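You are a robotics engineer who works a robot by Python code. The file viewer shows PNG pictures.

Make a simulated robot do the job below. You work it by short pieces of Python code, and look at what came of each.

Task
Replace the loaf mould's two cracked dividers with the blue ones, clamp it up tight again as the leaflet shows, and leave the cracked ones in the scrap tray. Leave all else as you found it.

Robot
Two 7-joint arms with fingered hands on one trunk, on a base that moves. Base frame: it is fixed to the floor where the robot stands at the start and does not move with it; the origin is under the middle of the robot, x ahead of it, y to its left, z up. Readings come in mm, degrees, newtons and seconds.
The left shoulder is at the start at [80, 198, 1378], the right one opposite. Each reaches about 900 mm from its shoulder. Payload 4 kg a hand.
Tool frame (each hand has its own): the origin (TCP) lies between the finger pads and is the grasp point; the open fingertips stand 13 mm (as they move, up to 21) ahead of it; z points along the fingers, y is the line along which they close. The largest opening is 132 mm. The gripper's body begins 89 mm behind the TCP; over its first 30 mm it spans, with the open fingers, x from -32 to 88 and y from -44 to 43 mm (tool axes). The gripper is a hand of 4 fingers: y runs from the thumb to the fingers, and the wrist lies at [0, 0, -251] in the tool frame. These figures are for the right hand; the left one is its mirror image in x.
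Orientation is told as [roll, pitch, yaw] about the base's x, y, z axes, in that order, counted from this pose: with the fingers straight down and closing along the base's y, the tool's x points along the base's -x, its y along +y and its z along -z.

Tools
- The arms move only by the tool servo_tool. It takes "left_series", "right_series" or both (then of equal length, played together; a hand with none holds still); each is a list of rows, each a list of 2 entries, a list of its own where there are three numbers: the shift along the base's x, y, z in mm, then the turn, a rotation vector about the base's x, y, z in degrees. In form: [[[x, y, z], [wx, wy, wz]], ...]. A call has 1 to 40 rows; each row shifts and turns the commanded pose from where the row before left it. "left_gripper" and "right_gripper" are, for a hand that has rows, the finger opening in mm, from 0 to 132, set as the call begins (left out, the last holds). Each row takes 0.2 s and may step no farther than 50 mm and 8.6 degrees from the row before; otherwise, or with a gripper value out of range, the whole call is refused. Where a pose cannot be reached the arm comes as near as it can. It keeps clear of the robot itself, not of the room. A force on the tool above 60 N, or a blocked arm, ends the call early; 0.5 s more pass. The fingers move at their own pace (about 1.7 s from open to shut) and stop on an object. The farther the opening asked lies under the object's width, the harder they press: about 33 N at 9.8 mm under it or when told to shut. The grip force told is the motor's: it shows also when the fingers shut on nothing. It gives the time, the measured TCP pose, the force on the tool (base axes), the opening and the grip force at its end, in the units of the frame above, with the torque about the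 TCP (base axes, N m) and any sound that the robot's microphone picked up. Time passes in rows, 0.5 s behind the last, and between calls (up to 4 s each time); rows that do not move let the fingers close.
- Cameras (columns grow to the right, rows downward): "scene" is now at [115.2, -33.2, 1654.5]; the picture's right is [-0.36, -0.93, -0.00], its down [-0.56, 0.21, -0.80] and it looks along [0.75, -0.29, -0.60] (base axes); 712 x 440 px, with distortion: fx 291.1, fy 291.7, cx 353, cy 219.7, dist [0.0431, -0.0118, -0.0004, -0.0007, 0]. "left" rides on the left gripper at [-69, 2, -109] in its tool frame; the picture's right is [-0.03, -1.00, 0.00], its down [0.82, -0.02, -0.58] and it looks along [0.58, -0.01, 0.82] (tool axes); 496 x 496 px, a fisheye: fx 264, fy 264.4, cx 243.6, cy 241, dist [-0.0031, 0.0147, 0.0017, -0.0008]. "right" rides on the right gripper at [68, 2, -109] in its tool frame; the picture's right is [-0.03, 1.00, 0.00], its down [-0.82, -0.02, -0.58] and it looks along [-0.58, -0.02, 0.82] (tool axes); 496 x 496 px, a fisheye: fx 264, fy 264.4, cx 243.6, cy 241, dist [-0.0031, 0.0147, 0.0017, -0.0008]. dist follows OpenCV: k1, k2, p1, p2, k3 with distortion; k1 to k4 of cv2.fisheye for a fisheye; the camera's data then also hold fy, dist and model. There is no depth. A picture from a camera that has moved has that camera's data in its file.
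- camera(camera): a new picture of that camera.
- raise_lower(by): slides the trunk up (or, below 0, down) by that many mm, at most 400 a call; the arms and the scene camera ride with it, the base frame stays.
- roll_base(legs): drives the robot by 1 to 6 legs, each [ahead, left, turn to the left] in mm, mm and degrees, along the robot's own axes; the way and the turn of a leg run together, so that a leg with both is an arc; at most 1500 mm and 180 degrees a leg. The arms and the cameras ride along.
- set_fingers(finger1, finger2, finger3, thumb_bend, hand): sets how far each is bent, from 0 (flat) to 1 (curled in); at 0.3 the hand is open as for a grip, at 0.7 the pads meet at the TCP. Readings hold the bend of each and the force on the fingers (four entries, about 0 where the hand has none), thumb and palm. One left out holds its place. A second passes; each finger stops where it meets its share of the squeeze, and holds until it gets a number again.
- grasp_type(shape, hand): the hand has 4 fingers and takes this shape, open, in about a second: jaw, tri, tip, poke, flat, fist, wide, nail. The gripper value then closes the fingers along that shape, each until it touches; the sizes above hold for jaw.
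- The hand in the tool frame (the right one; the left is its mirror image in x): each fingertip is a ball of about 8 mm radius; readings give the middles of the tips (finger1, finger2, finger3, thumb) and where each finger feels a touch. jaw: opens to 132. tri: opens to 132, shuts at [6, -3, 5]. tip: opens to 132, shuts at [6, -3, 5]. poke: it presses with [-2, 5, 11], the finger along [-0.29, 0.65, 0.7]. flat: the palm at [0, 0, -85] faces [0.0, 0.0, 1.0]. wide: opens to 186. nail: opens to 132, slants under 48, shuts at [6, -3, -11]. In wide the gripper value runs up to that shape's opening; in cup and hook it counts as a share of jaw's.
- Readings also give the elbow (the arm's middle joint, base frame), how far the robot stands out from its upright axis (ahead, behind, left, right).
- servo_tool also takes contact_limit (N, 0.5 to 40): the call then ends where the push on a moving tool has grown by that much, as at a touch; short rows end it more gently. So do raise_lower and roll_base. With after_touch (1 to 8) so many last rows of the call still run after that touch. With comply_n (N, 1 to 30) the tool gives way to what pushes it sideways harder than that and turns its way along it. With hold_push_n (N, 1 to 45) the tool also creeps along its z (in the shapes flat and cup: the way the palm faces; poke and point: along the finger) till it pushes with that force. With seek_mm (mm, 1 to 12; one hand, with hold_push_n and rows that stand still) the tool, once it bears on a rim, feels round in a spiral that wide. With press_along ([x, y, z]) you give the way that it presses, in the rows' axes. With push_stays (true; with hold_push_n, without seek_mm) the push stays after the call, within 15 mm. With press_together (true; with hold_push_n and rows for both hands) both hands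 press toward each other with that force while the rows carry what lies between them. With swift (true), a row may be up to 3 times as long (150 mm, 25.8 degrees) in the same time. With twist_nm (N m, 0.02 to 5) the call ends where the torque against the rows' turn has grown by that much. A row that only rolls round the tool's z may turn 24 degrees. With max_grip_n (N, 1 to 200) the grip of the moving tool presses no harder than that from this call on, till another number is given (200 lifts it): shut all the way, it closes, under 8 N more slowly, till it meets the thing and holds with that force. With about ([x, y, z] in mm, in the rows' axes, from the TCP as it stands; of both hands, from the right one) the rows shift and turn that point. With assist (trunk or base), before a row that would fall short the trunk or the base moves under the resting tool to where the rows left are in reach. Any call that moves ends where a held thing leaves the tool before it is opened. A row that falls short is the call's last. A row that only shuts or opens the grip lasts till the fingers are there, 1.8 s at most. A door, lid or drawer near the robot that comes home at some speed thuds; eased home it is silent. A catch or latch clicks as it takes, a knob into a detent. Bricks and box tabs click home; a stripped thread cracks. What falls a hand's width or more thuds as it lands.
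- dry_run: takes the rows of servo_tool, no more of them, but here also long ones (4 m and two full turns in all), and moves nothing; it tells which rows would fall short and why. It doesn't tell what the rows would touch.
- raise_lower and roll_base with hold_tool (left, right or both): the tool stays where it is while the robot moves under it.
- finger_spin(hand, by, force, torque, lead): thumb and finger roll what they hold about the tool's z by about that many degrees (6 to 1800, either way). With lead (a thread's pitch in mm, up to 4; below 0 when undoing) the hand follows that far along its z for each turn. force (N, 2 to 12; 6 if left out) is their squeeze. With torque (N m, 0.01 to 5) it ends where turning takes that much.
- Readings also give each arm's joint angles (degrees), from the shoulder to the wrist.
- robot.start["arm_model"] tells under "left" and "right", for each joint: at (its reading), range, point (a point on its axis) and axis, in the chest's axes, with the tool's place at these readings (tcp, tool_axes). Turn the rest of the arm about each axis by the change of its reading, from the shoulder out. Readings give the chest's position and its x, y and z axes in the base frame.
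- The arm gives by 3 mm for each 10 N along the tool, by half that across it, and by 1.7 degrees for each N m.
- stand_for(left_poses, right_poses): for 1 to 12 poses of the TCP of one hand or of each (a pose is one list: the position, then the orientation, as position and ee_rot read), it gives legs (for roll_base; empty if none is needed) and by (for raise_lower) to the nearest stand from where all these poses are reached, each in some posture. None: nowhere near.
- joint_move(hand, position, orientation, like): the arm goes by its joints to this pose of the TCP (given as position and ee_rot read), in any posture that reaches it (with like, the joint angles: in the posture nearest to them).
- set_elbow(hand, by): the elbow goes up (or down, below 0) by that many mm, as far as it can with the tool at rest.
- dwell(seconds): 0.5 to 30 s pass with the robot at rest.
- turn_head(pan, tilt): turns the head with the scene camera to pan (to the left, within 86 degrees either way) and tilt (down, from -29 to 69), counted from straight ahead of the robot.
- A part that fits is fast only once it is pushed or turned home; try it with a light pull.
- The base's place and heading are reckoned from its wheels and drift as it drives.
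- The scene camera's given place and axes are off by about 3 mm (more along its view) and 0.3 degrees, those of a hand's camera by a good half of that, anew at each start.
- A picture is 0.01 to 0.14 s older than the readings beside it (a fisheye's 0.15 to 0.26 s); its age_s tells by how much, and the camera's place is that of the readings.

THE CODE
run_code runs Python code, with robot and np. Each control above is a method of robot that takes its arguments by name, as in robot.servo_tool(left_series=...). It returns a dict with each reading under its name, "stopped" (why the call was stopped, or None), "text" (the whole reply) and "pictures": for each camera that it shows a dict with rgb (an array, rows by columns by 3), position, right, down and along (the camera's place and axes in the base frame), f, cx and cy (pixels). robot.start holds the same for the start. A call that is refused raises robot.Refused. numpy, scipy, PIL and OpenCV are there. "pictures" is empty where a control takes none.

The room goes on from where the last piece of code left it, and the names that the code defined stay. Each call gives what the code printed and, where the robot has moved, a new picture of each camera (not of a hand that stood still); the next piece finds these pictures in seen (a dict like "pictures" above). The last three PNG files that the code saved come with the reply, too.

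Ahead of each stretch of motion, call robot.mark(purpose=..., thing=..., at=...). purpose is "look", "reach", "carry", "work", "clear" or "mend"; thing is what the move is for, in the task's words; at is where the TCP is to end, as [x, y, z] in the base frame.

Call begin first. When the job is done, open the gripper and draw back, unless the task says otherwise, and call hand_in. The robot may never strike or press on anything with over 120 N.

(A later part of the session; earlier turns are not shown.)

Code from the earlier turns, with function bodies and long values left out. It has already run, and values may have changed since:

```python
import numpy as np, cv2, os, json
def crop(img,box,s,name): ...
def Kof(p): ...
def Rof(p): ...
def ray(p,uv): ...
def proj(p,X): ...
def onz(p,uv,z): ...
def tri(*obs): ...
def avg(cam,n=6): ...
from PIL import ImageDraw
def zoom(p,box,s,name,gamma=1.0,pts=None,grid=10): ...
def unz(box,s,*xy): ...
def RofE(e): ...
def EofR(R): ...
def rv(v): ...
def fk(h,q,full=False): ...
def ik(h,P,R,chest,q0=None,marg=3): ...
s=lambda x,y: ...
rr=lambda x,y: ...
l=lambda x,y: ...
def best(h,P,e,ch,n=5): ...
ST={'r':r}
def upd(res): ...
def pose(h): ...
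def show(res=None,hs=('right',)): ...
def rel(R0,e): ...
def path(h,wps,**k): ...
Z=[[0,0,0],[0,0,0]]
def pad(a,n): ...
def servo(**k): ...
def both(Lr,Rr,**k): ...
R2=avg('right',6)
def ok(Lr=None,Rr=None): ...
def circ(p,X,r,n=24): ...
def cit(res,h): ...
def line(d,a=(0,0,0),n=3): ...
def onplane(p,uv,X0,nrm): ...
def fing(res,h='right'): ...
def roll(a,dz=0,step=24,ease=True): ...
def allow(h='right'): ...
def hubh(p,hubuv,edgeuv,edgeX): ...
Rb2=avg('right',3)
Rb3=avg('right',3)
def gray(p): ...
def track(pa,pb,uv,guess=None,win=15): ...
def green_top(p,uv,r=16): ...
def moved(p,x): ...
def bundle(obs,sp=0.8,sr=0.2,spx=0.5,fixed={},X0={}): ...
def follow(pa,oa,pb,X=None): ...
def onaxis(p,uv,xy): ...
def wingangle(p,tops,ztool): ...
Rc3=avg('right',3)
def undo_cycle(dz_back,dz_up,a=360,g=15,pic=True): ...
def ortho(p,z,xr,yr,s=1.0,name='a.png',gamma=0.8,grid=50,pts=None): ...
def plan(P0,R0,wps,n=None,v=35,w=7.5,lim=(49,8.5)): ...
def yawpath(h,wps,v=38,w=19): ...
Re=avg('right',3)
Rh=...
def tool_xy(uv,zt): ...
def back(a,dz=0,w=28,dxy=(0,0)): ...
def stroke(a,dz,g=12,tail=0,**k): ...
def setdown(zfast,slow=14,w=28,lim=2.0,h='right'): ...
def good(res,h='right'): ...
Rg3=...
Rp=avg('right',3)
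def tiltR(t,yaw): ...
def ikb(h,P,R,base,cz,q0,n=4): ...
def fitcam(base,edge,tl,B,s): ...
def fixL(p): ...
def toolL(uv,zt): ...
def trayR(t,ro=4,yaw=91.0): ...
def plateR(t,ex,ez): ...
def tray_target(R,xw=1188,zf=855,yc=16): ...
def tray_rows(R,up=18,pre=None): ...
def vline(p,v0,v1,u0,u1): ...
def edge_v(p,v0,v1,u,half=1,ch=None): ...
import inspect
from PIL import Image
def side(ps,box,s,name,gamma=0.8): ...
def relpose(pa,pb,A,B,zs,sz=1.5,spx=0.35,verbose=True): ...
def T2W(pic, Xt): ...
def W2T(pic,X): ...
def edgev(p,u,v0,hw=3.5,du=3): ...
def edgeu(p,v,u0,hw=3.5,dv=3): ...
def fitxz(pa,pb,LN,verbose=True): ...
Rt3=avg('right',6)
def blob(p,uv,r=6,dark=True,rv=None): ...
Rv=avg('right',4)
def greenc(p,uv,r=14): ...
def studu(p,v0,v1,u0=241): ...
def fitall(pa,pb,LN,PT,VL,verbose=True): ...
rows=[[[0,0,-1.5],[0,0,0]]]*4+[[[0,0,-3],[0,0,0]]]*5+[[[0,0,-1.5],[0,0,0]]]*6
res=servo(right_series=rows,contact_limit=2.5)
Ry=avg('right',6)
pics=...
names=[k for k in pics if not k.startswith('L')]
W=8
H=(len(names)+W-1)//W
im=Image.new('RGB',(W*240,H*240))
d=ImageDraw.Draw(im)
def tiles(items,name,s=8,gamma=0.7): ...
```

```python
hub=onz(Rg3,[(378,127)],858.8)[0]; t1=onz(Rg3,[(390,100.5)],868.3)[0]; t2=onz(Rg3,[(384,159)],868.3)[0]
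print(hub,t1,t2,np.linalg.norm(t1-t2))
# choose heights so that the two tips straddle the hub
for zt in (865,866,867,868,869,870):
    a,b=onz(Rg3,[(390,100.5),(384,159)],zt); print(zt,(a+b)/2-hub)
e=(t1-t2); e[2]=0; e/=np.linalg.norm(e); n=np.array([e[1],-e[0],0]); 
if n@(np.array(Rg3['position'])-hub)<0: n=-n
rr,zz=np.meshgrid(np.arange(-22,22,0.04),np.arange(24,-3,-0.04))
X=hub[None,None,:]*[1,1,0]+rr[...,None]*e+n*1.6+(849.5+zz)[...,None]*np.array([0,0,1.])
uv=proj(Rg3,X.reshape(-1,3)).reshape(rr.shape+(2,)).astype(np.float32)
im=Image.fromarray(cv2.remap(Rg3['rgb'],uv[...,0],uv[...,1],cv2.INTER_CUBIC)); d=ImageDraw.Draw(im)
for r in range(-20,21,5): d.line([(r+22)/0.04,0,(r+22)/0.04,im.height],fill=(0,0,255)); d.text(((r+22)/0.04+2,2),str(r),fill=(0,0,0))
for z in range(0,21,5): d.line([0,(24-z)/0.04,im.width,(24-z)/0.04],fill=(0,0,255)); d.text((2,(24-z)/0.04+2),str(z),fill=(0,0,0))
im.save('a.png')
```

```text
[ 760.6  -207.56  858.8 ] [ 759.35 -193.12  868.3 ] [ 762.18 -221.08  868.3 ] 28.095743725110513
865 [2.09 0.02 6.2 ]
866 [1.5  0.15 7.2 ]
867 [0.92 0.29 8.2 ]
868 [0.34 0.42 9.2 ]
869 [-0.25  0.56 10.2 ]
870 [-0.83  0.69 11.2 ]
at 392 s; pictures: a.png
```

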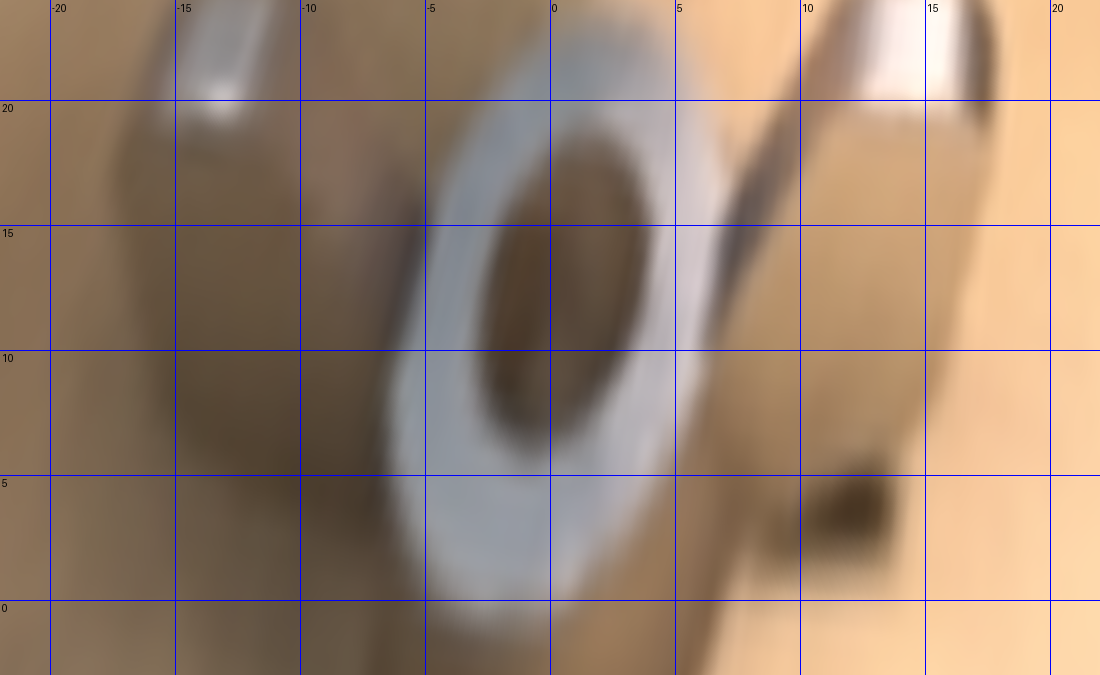

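```python
def nutpose(p,hub,w1,w2,zb=849.5):
    h=onz(p,[hub],zb+9.3)[0]; a,b=onz(p,[w1,w2],zb+19); d=b-a
    return h,np.degrees(np.arctan2(-d[1],-d[0])),(a+b)/2-h,np.linalg.norm(d)
NUT={}
NUT['a']=nutpose(Rv,(181.3,73.2),(145.7,89),(207.5,57))
NUT['b']=nutpose(Rv,(320,88.5),(290.7,88.5),(358.3,92.3))
print(NUT)
tiles([(Ry,(350,120,445,215))],'a.png',10)
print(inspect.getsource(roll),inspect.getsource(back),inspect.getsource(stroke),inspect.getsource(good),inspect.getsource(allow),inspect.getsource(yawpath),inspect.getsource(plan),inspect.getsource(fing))
```

```text
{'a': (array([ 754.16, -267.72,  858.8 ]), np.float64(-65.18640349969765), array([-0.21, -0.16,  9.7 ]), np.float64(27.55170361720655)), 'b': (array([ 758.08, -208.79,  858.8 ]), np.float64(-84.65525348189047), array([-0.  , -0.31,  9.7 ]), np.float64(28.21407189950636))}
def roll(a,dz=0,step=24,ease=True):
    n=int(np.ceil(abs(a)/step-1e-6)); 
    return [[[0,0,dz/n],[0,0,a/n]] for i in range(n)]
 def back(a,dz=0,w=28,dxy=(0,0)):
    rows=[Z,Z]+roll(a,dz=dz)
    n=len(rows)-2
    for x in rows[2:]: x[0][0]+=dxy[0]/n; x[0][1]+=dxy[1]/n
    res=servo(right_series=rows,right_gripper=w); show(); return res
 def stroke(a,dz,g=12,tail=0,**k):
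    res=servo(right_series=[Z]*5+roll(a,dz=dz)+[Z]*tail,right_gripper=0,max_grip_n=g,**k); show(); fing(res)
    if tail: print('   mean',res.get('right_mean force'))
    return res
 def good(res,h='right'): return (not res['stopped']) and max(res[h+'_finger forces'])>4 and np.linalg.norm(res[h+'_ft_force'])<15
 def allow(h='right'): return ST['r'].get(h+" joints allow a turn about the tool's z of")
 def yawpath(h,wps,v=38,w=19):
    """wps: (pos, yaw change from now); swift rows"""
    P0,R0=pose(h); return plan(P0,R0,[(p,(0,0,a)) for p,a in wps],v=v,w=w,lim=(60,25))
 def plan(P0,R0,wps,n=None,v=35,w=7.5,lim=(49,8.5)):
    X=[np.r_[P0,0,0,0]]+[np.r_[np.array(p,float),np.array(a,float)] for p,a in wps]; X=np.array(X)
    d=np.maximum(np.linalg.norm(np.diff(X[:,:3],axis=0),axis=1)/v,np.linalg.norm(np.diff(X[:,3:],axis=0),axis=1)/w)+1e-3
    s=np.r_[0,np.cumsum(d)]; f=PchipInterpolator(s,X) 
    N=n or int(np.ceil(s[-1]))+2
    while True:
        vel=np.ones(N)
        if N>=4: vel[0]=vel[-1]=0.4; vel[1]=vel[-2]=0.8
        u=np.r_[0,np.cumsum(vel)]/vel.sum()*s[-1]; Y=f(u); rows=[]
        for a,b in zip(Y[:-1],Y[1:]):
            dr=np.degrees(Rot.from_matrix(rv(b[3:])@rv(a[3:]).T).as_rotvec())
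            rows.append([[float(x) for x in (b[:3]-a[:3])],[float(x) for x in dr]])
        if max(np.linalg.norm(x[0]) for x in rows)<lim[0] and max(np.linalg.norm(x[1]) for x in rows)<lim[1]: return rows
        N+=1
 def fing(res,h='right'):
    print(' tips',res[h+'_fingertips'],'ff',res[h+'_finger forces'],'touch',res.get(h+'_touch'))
at 392 s; pictures: a.png
```

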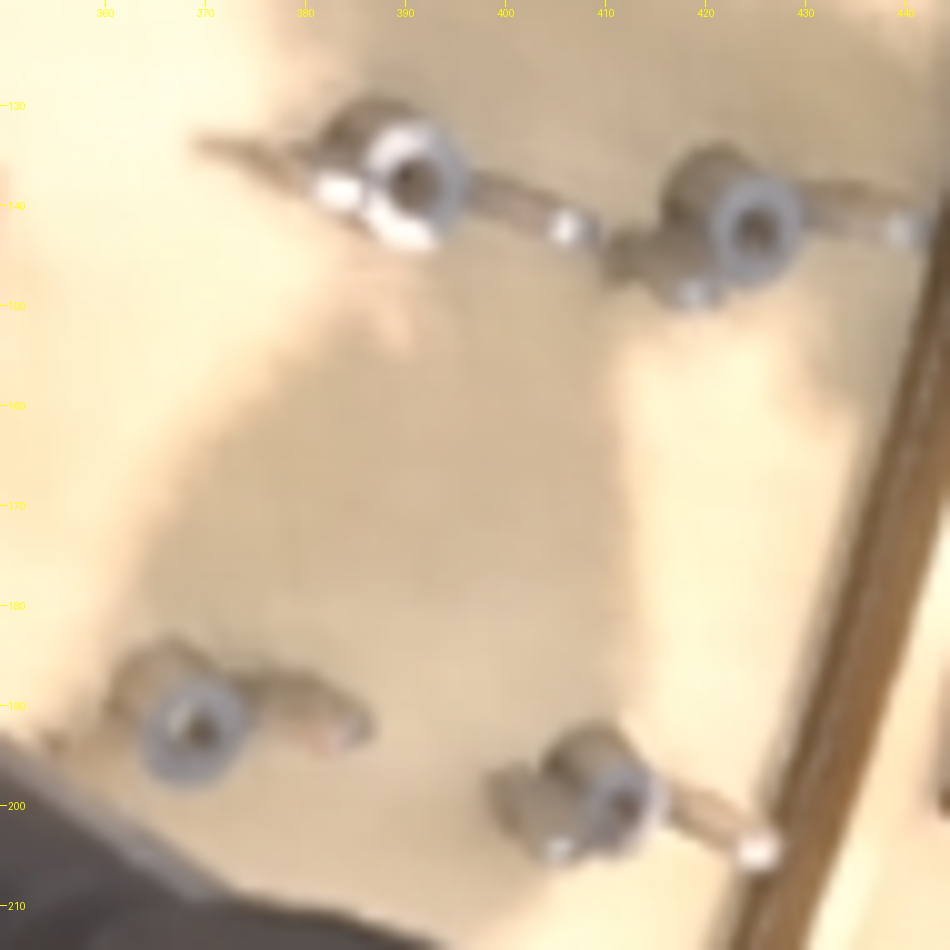

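```python
NUT['c']=nutpose(Ry,(390.7,137.7),(383.3,138.5),(406.2,142.3))
NUT['d']=nutpose(Ry,(425,142.3),(418.7,149),(439.5,142.5))
print(NUT['c'],NUT['d'], onz(Ry,[(369,192.5),(411.5,200)],858.8))
zoom(Rv,(0,0,200,300),4,'a.png',gamma=0.6,grid=20)
for u,v in [(91,20),(95,80),(103,130)]: 
    uu=edgeu(Rv,v,u,8,2)[0]; print(uu,onz(Rv,[(uu,v)],849.5))
print(onz(Ry,[(349,137)],872), onz(Ry,[(337,128.5)],849.5))
```

```text
(array([ 693.51, -256.7 ,  858.8 ]), np.float64(-88.7754581229313), array([ 0.15, -0.49,  9.7 ]), np.float64(26.547592804177242)) (array([ 690.8 , -213.22,  858.8 ]), np.float64(-65.2455530749093), array([ 0.86, -1.06,  9.7 ]), np.float64(27.576576518566966)) [[ 754.36 -267.07  858.8 ]
 [ 758.07 -208.89  858.8 ]]
95.71342234895002 [[ 721.49 -312.45  849.5 ]]
94.72687580263279 [[ 752.25 -314.65  849.5 ]]
117.48564641399757 [[ 779.73 -304.39  849.5 ]]
[[ 696.89 -306.94  872.  ]] [[ 694.41 -311.1   849.5 ]]
at 392 s; pictures: a.png
```

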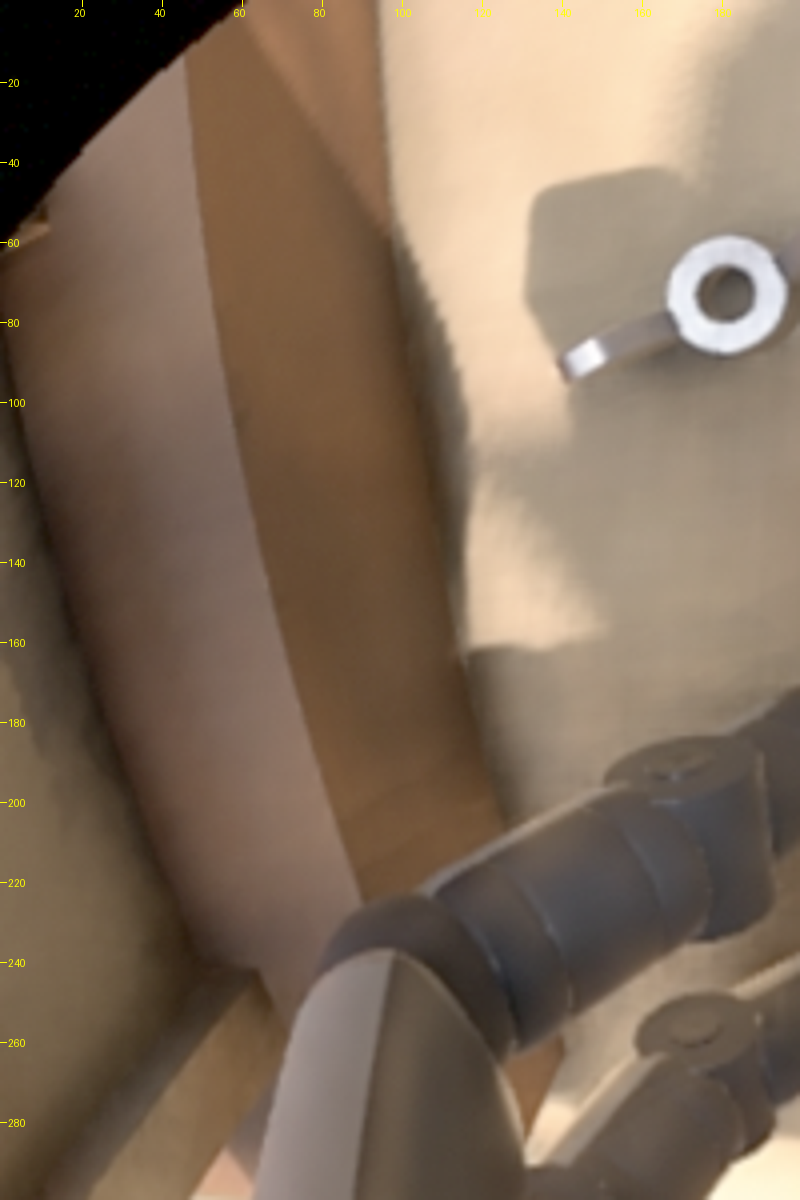

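```python
def toolx(psi): return np.array([-np.cos(np.radians(psi)),-np.sin(np.radians(psi)),0])
P,R=pose('right'); psi=95.3; yaw0=EofR(R)[2]
tg=NUT['b'][0]+5.7*toolx(psi); tg[2]=888
da=psi-yaw0
rows=[Z]+yawpath('right',[(P+[0,0,28],0),((738,-320,1025),0.35*da),((755,-235,990),0.85*da),(tg+[0,0,35],da),(tg,da)],v=40,w=15)
print(len(rows),tg)
t=robot.dry_run(right_series=rows)['text']; print(t[:300])
if 'every row is in reach' in t:
    robot.mark(purpose='reach',thing='wing nut',at=[float(tg[0]),float(tg[1]),867])
    res=servo(right_series=rows+[Z],right_gripper=32,swift=True); show(); print(allow())
    N1=avg('right',6)
    zoom(N1,(0,0,496,496),2,'a.png',gamma=0.8,grid=50)
    zoom(N1,(205,160,285,260),9,'b.png',gamma=0.7)
```

```text
12 [ 758.61 -214.47  888.  ]
every row is in reach
right fingertips at the last pose, as now bent (base frame): [[741.0, -234.0, 882.0], [738.0, -198.0, 882.0], [773.0, -195.0, 882.0], [777.0, -231.0, 882.0]]
t=395.9 right P [ 757.3 -212.7  886.9] E [ 0.2  0.1 94.8] F [0.3, 0.3, -0.4] M [0.01, 0.02, 0.01] w 31.0 g 0.1 q [-28.   3.  33.  60. 140. 118. -16.] 
[190.0, -160.0]
at 396 s; pictures: scene, right, a.png, b.png
```

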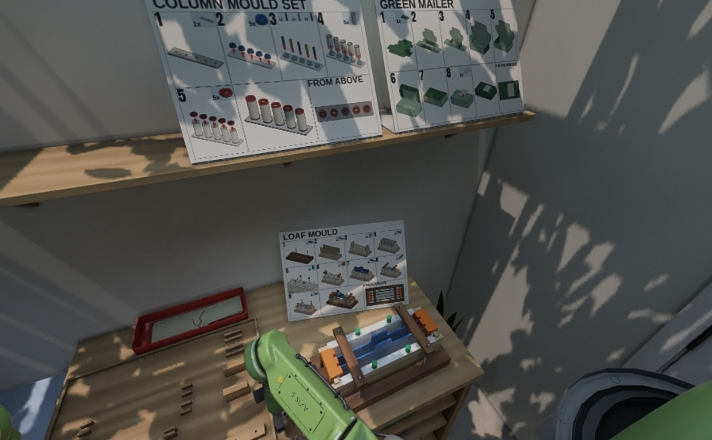

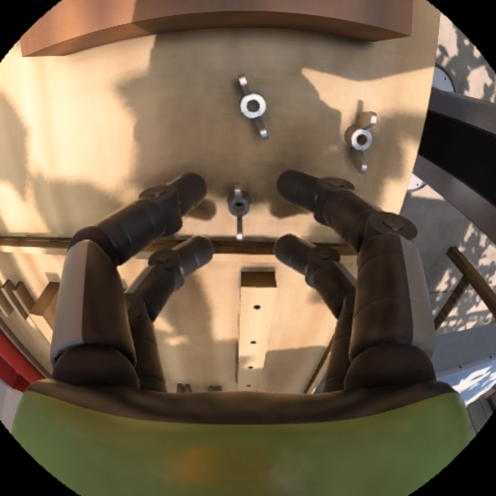

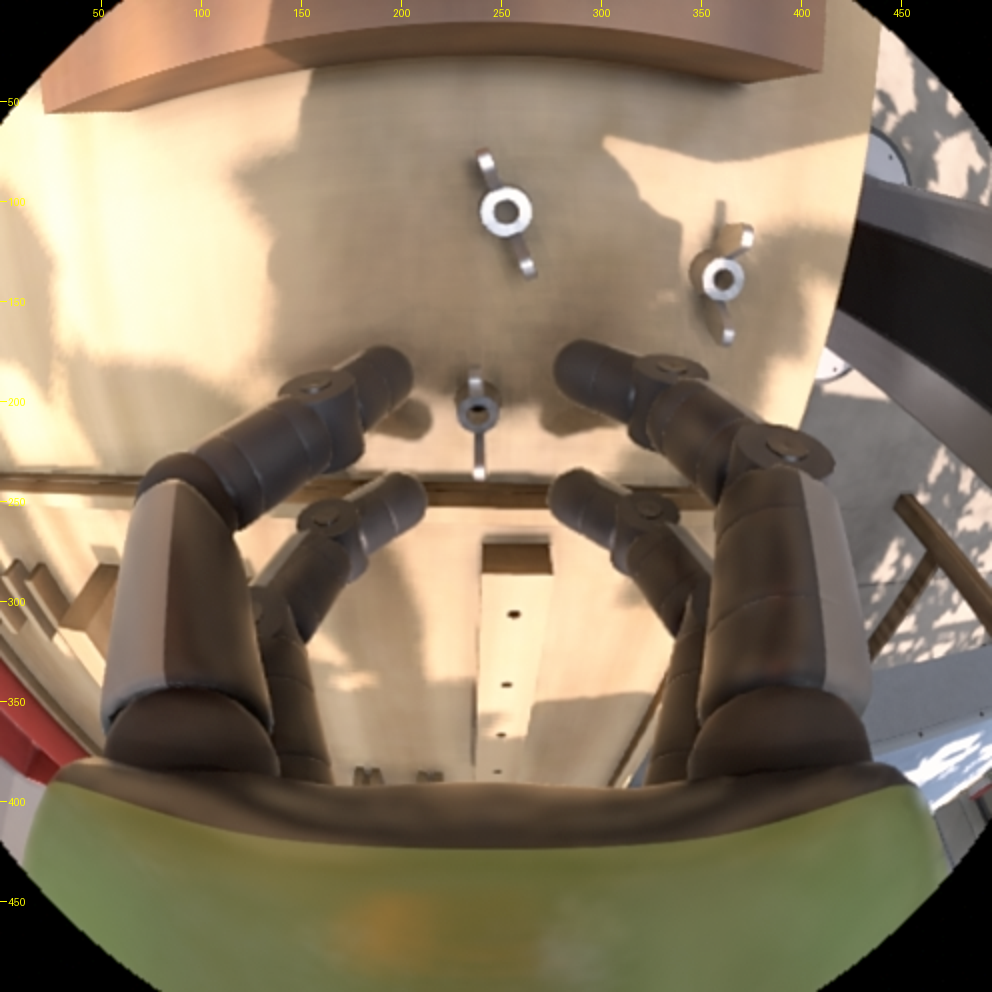

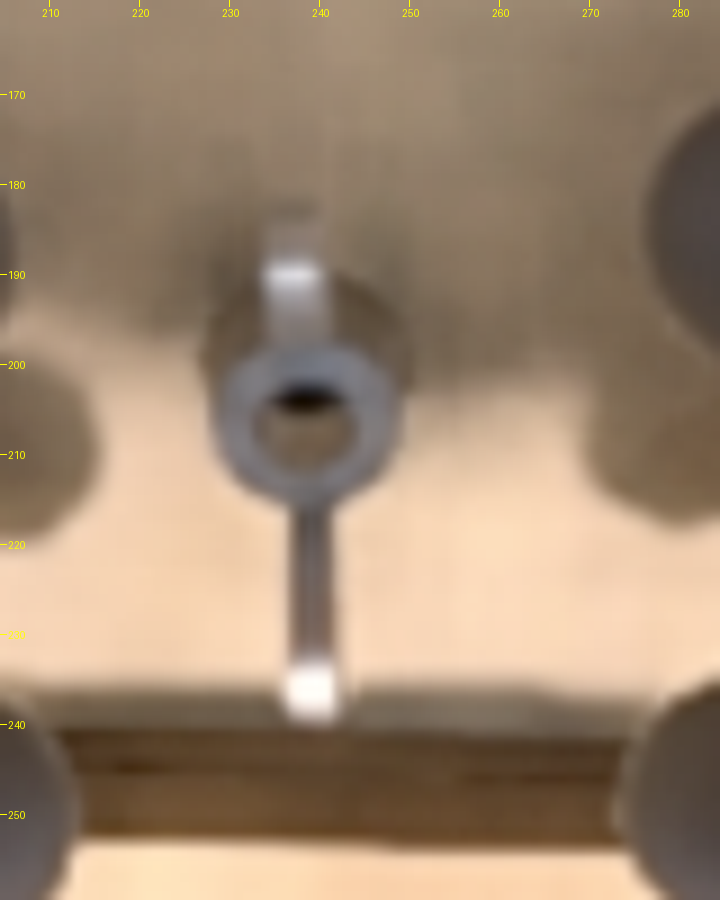

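```python
for zt in (27,28,29,30,31):
    h=tool_xy((238.4,206.6),zt); a=tool_xy((252.5,105),zt); c=tool_xy((361,139),zt)
    w1=tool_xy((237,190),zt-9.7); w2=tool_xy((239,236.2),zt-9.7)
    print(zt,h[:2],w1[:2],w2[:2],'ab',np.linalg.norm(h-a).round(1),'bc',np.linalg.norm(h-c).round(1),'ac',np.linalg.norm(a-c).round(1))
print(np.linalg.norm(NUT['a'][0]-NUT['b'][0]),np.linalg.norm(NUT['c'][0]-NUT['b'][0]),np.linalg.norm(NUT['a'][0]-NUT['c'][0]))
print(ST['r']['right_fingertips'],ST['r']['right_bend'])
```

```text
27 [-3.03 -2.6 ] [11.93 -2.63] [-17.23  -2.61] ab 58.4 bc 80.1 ac 61.4
28 [-3.56 -2.64] [11.48 -2.67] [-17.91  -2.65] ab 58.9 bc 80.7 ac 61.8
29 [-4.09 -2.67] [11.03 -2.71] [-18.59  -2.69] ab 59.3 bc 81.3 ac 62.3
30 [-4.62 -2.71] [10.58 -2.75] [-19.27  -2.73] ab 59.7 bc 81.9 ac 62.7
31 [-5.14 -2.75] [10.13 -2.79] [-19.95  -2.77] ab 60.2 bc 82.5 ac 63.2
59.05511326254125 80.4037920834928 61.64447084684901
[[17.5, 23.3, 5.9], [-17.4, 24.0, 6.2], [-18.0, -24.1, 6.2], [18.0, -24.7, 5.4]] [0.61, 0.6, 0.6, 0.6]
at 396 s; pictures: none, as the robot has not moved
```

```python
P,R=pose('right')
d=R@np.array([2.1,-2.6,19.6])
res=servo(right_series=line(d,(0,0,0),4),contact_limit=3,max_grip_n=15); show()
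N2=avg('right',3)
res=upd(robot.set_fingers(finger2=0.8,finger3=0.8,hand='right')); show(); fing(res); print(res['right_bend'])
N3=avg('right',6)
tiles([(N2,(205,170,285,280)),(N3,(205,170,285,280))],'a.png',9,0.6)
```

```text
t=397.3 right P [ 760.5 -215.   867.9] E [ 0.2  0.  94.7] F [-0.3, -0.8, 0.5] M [0.01, -0.01, 0.0] w 31.0 g 0.1 q [-28.   4.  30.  58. 143. 113. -14.] 
t=398.3 right P [ 760.9 -215.3  867.9] E [ 0.1  0.  94.7] F [-0.9, 0.8, -0.1] M [-0.05, -0.03, 0.0] w 32.8 g 4.8 q [-28.   4.  30.  58. 143. 113. -14.] 
 tips [[17.5, 23.3, 5.9], [-17.9, 8.5, -0.3], [-17.4, -8.7, 0.3], [18.0, -24.7, 5.4]] ff [0.0, 4.8, 4.7, 0.1, 0.0, 0.1] touch [None, [-18.3, 2.1, 0.3], [-18.1, -2.2, 0.2], None]
[0.61, 0.72, 0.71, 0.6]
at 398 s; pictures: scene, right, a.png
```

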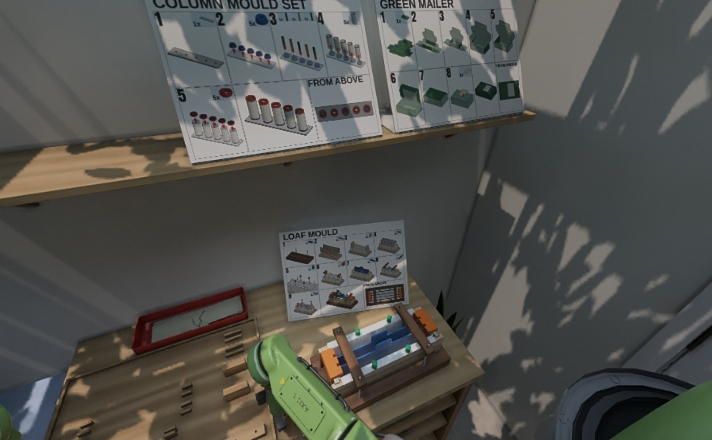

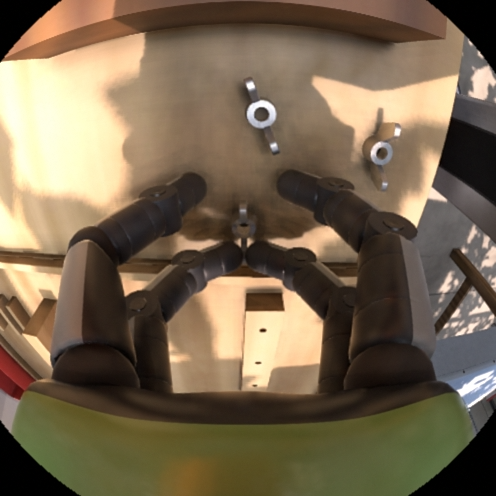

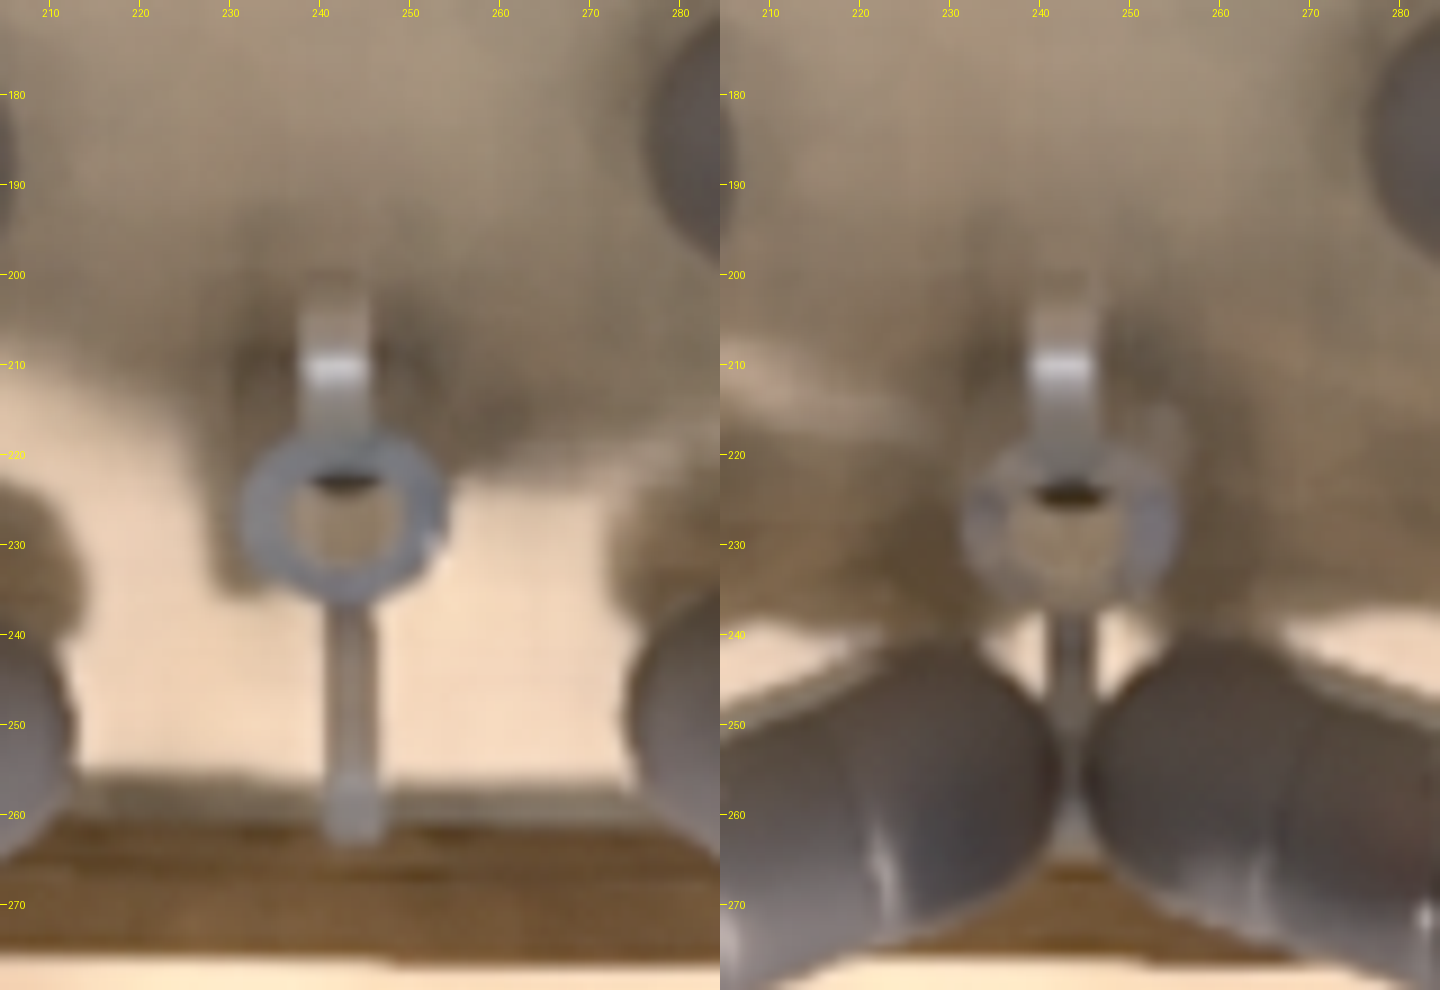

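```python
robot.mark(purpose='mend',thing='wing nut',at=[760.5,-215,867])
res=servo(right_series=[Z,[[0,0,-0.8],[0,0,0]],Z],right_gripper=14); show(); fing(res)
N4=avg('right',3)
res=servo(right_series=[Z,Z],right_gripper=0,max_grip_n=15); show(); fing(res)
N5=avg('right',6)
tiles([(N4,(205,170,285,280)),(N5,(205,170,285,280))],'a.png',9,0.6)
```

```text
t=399.7 right P [ 761.7 -215.9  867.2] E [ 0.2  0.  94.7] F [0.6, 0.3, 0.4] M [0.0, -0.03, -0.01] w 14.3 g 0.0 q [-28.   4.  30.  58. 143. 113. -14.] 
 tips [[17.8, 14.5, 5.7], [-17.7, 15.7, 5.3], [-18.1, -14.2, 5.2], [18.3, -14.9, 5.1]] ff [0.0, 0.0, 0.1, 0.0, 0.1, 0.1] touch None
t=401.0 right P [ 761.1 -215.6  865.2] E [ 0.2  0.  94.7] F [-1.0, 0.3, 0.1] M [-0.01, -0.01, 0.0] w 0.2 g 14.7 q [-28.   4.  30.  58. 143. 113. -14.] 
 tips [[17.9, 6.1, 3.5], [-19.1, 7.7, 5.0], [-18.6, -5.9, 5.2], [18.0, -4.0, 4.3]] ff [0.0, 13.7, 13.7, 0.0, 0.0, 0.0] touch [None, [-18.1, 1.9, 4.8], [-17.9, -1.2, 4.5], None]
at 401 s; pictures: scene, right, a.png
```

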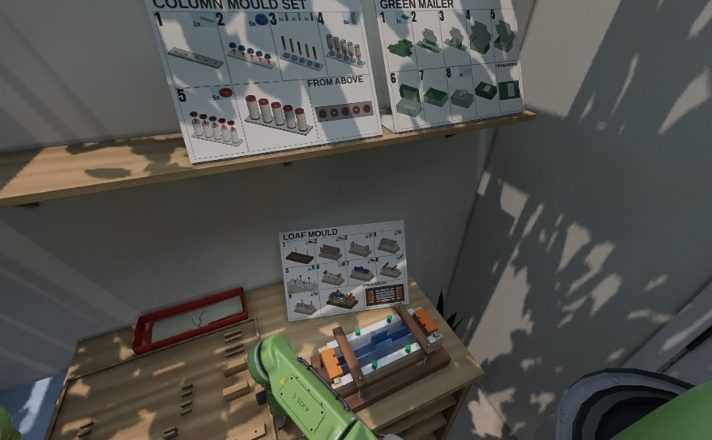

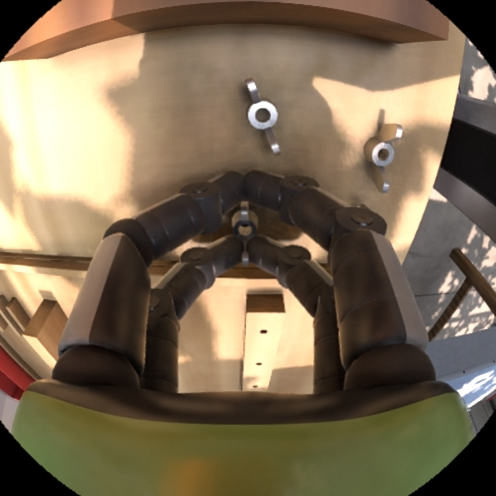

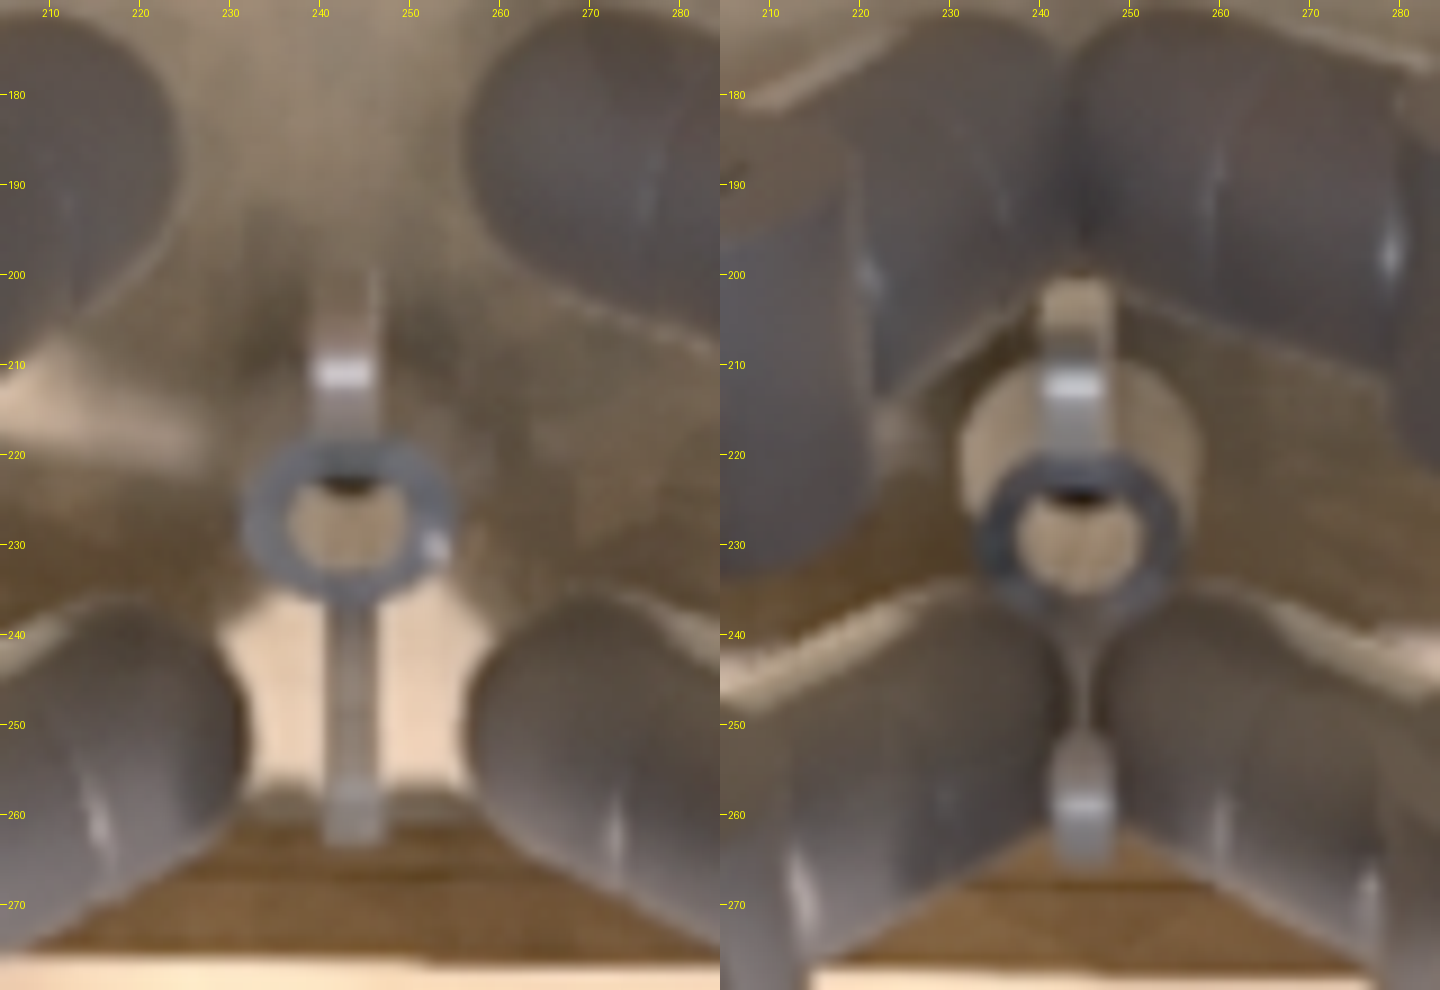

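```python
ST_FL=onz(Ry,[(245,221.8)],990)[0]; ST_BL=onz(Ry,[(250.2,368.7)],990)[0]; ST_FR=onz(Rt3,[(241,222)],990)[0]; ST_BR=onz(Rt3,[(244.5,369.5)],990)[0]
print(ST_FL,ST_BL,ST_FR,ST_BR)
for zt in (6,7,8): print(zt,tool_xy((244.3,229.2),zt),tool_xy((244.3,212.5),zt-9.7),tool_xy((245,259),zt-9.7))
P,R=pose('right'); psi=183.5; da=psi-EofR(R)[2]
tg=ST_FL+5.7*toolx(psi)+[0,11,0]; tg[2]=1012
rows=yawpath('right',[(P+[0,0,35],0),((752,-228,965),0.3*da),((733,-300,1030),0.75*da),(tg+[1,12,12],da),(tg,da)],v=38,w=15)
print(len(rows),tg)
if ok(Rr=rows):
    robot.mark(purpose='carry',thing='wing nut',at=[float(tg[0]),float(tg[1]-11),1001])
    res=servo(right_series=rows+[Z,Z],swift=True); show(); fing(res); print(allow())
    N6=avg('right',6)
    zoom(N6,(0,0,496,496),2,'a.png',gamma=0.8,grid=50)
    tiles([(N5,(205,170,295,280)),(N6,(205,170,295,280))],'b.png',9,0.6)
```

```text
[ 716.21 -397.37  990.  ] [ 854.61 -388.9   990.  ] [ 727.41 -595.07  990.  ] [ 865.23 -586.69  990.  ]
6 [-5.23  0.73  6.  ] [10.05  1.08 -3.7 ] [-17.17   0.77  -3.7 ]
7 [-5.88  0.71  7.  ] [ 9.49  1.07 -2.7 ] [-17.99   0.76  -2.7 ]
8 [-6.52  0.7   8.  ] [ 8.93  1.06 -1.7 ] [-18.8    0.74  -1.7 ]
10 [ 721.9  -386.02 1012.  ]
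t=403.5 right P [ 720.9 -386.7 1012.7] E [  -0.3   -0.2 -176.1] F [-0.3, 0.4, 0.6] M [0.0, -0.01, -0.04] w 0.2 g 15.0 q [  -5.  -35.   83.   59.  128.  138. -141.] 
 tips [[17.9, 6.1, 3.5], [-19.1, 7.7, 5.0], [-18.6, -5.9, 5.2], [18.0, -4.0, 4.3]] ff [0.0, 14.0, 14.0, 0.1, 0.0, 0.1] touch [None, [-18.0, 3.3, 5.1], [-17.8, -1.2, 5.4], None]
[330.0, -30.0]
at 404 s; pictures: scene, right, a.png, b.png
```

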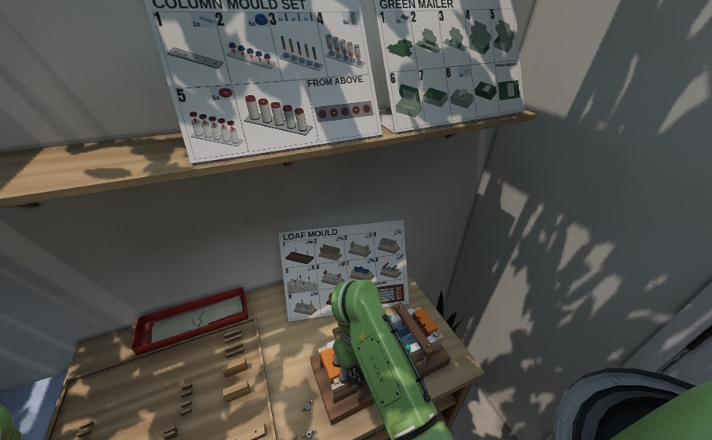

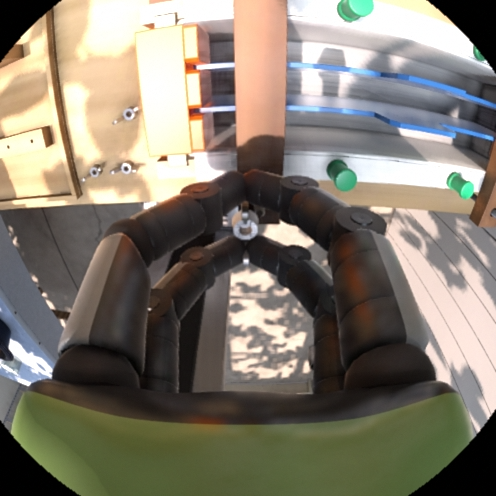

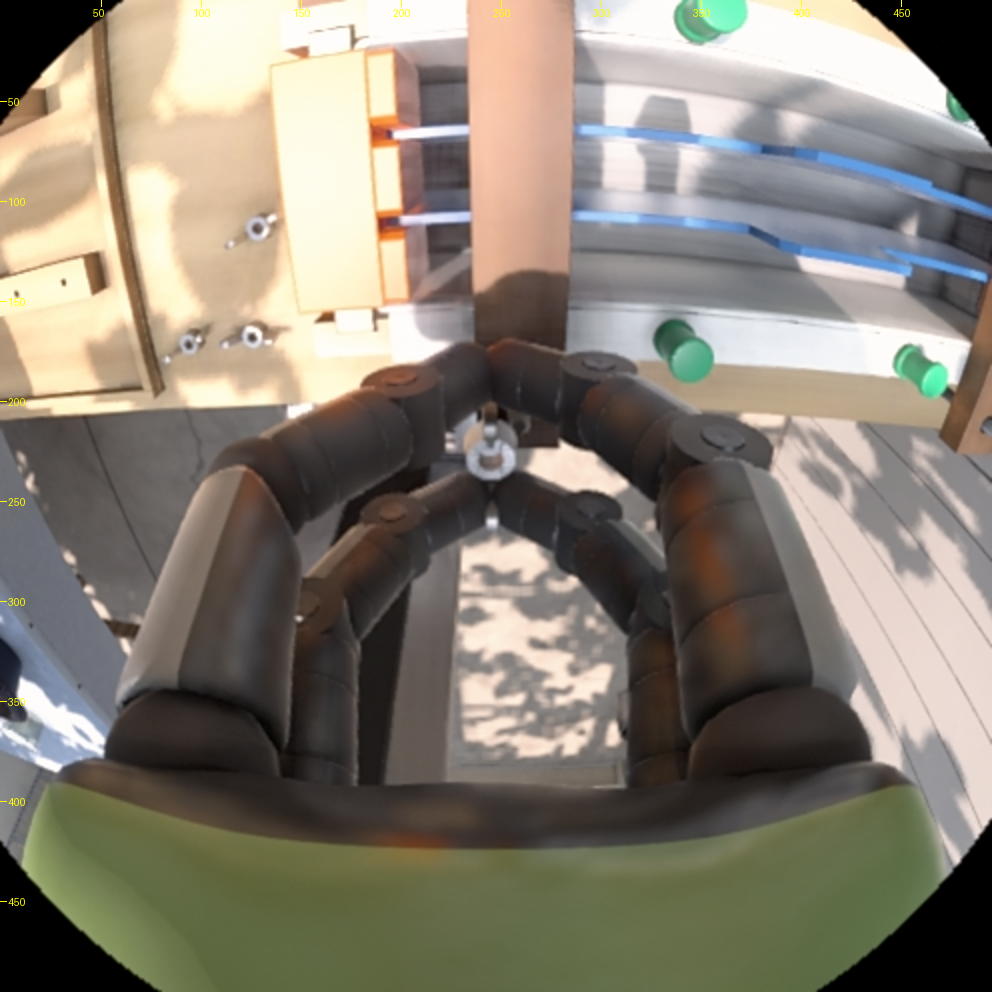

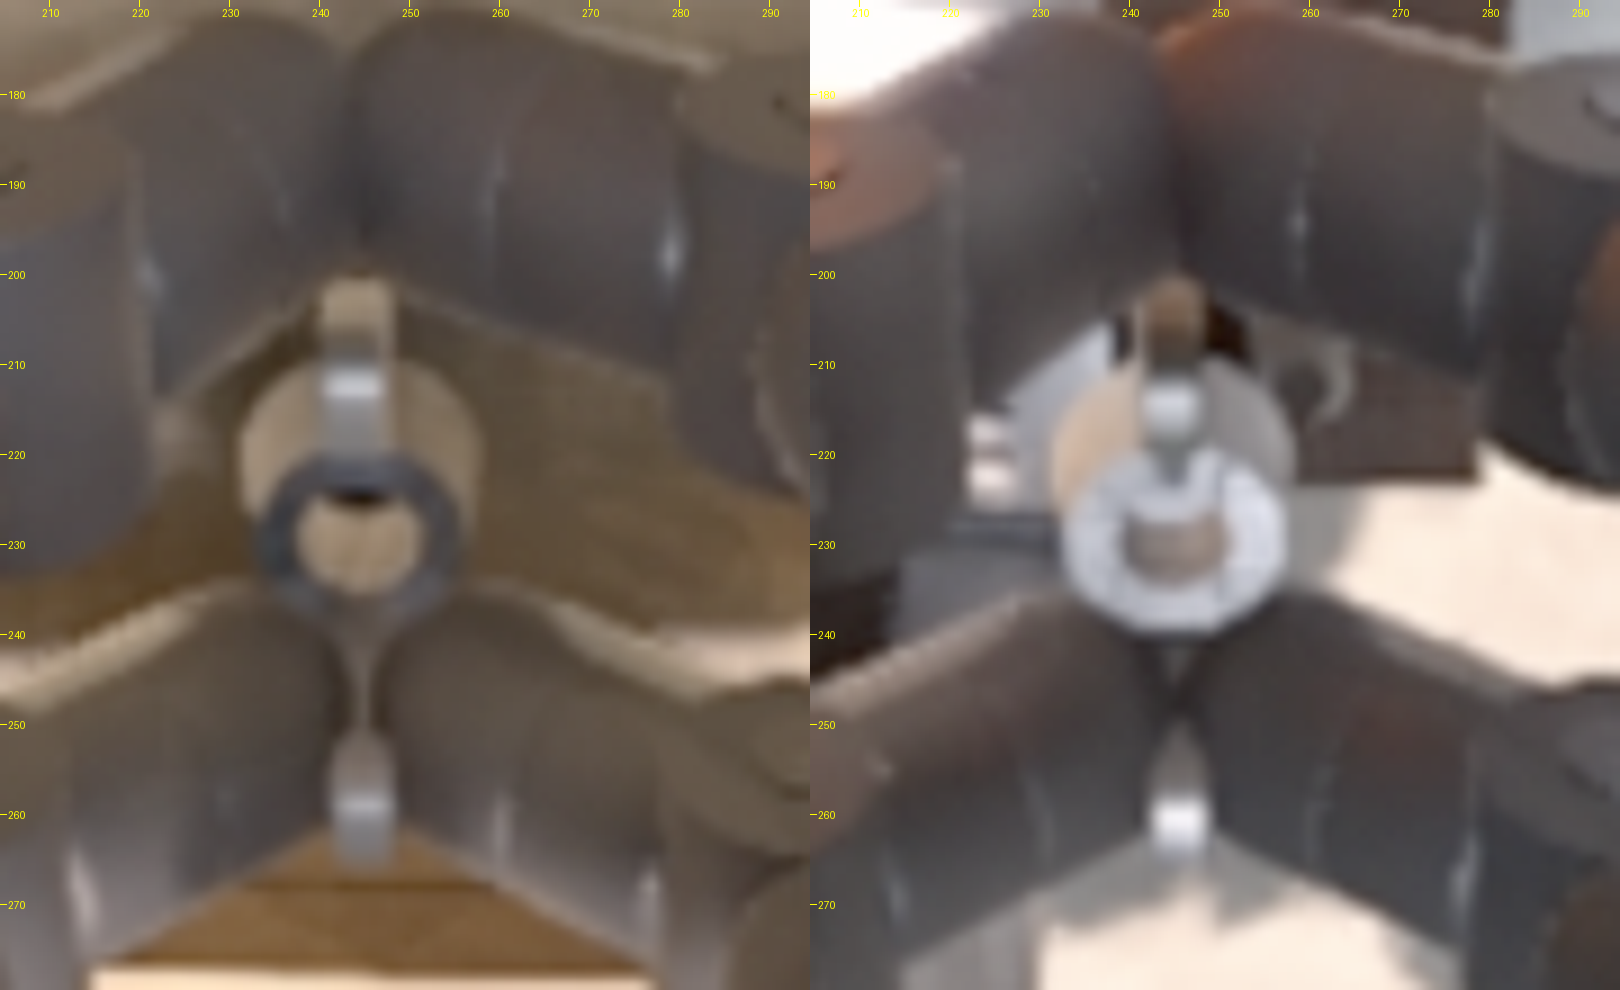

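```python
zoom(N6,(228,195,285,245),18,'a.png',gamma=0.5,grid=5)
def barw(p,vs,uL,uR,zt):
    out=[]
    for v,a,b in zip(vs,uL,uR):
        ua=edgeu(p,v,a,3,2)[0]; ub=edgeu(p,v,b,3,2)[0]; A=tool_xy((ua,v),zt); B=tool_xy((ub,v),zt); out.append((round(ua,1),round(ub,1),A[:2].round(1),B[:2].round(1),round(B[1]-A[1],2)))
    return out
for o in barw(N6,[30,70,95,130,160],[234,234.5,235,236,237],[286,286,285.5,284.5,283],32.3): print(o)
print('end',[tool_xy((u,edgev(N6,u,223,3,2)[0]),32.3) for u in (262,268,274)])
for zt in (21.7,22.7,23.7): print(zt,tool_xy((259.3,213),zt))
print('ref Ry: bar width',[o for o in barw(Ry,[290,320,345],[226,229,231.5],[268,266.5,265],2.3)])
print('Ry near end',tool_xy((243,edgev(Ry,243,184,3,4)[0]),2.3),'tip',tool_xy((245,221.8),2.3-9.6))
```

```text
(np.float64(233.9), np.float64(286.1), array([94.4, -1.7]), array([94.5, 23.8]), np.float64(25.54))
(np.float64(234.3), np.float64(285.6), array([73.1, -2.2]), array([73. , 23.5]), np.float64(25.73))
(np.float64(234.9), np.float64(285.2), array([59.8, -2.4]), array([59.7, 23.4]), np.float64(25.76))
(np.float64(235.9), np.float64(283.8), array([40.7, -2.5]), array([40.5, 23. ]), np.float64(25.54))
(np.float64(236.5), np.float64(283.2), array([23.6, -2.8]), array([23.3, 23.2]), np.float64(25.98))
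end [array([-18.34,  11.59,  32.3 ]), array([-18.38,  15.38,  32.3 ]), array([-18.48,  19.19,  32.3 ])]
21.7 [-4.63  9.28 21.7 ]
22.7 [-5.19  9.34 22.7 ]
23.7 [-5.75  9.39 23.7 ]
ref Ry: bar width [(np.float64(224.2), np.float64(268.2), array([-46. , -12.4]), array([-46.7,  14.1]), np.float64(26.56)), (np.float64(228.0), np.float64(266.7), array([-75.7, -12.1]), array([-76.5,  14.3]), np.float64(26.37)), (np.float64(231.1), np.float64(264.9), array([-108.1,  -12. ]), array([-109. ,   14.2]), np.float64(26.17))]
Ry near end [22.13  0.81  2.3 ] tip [ 7.26  1.32 -7.3 ]
at 404 s; pictures: a.png
```

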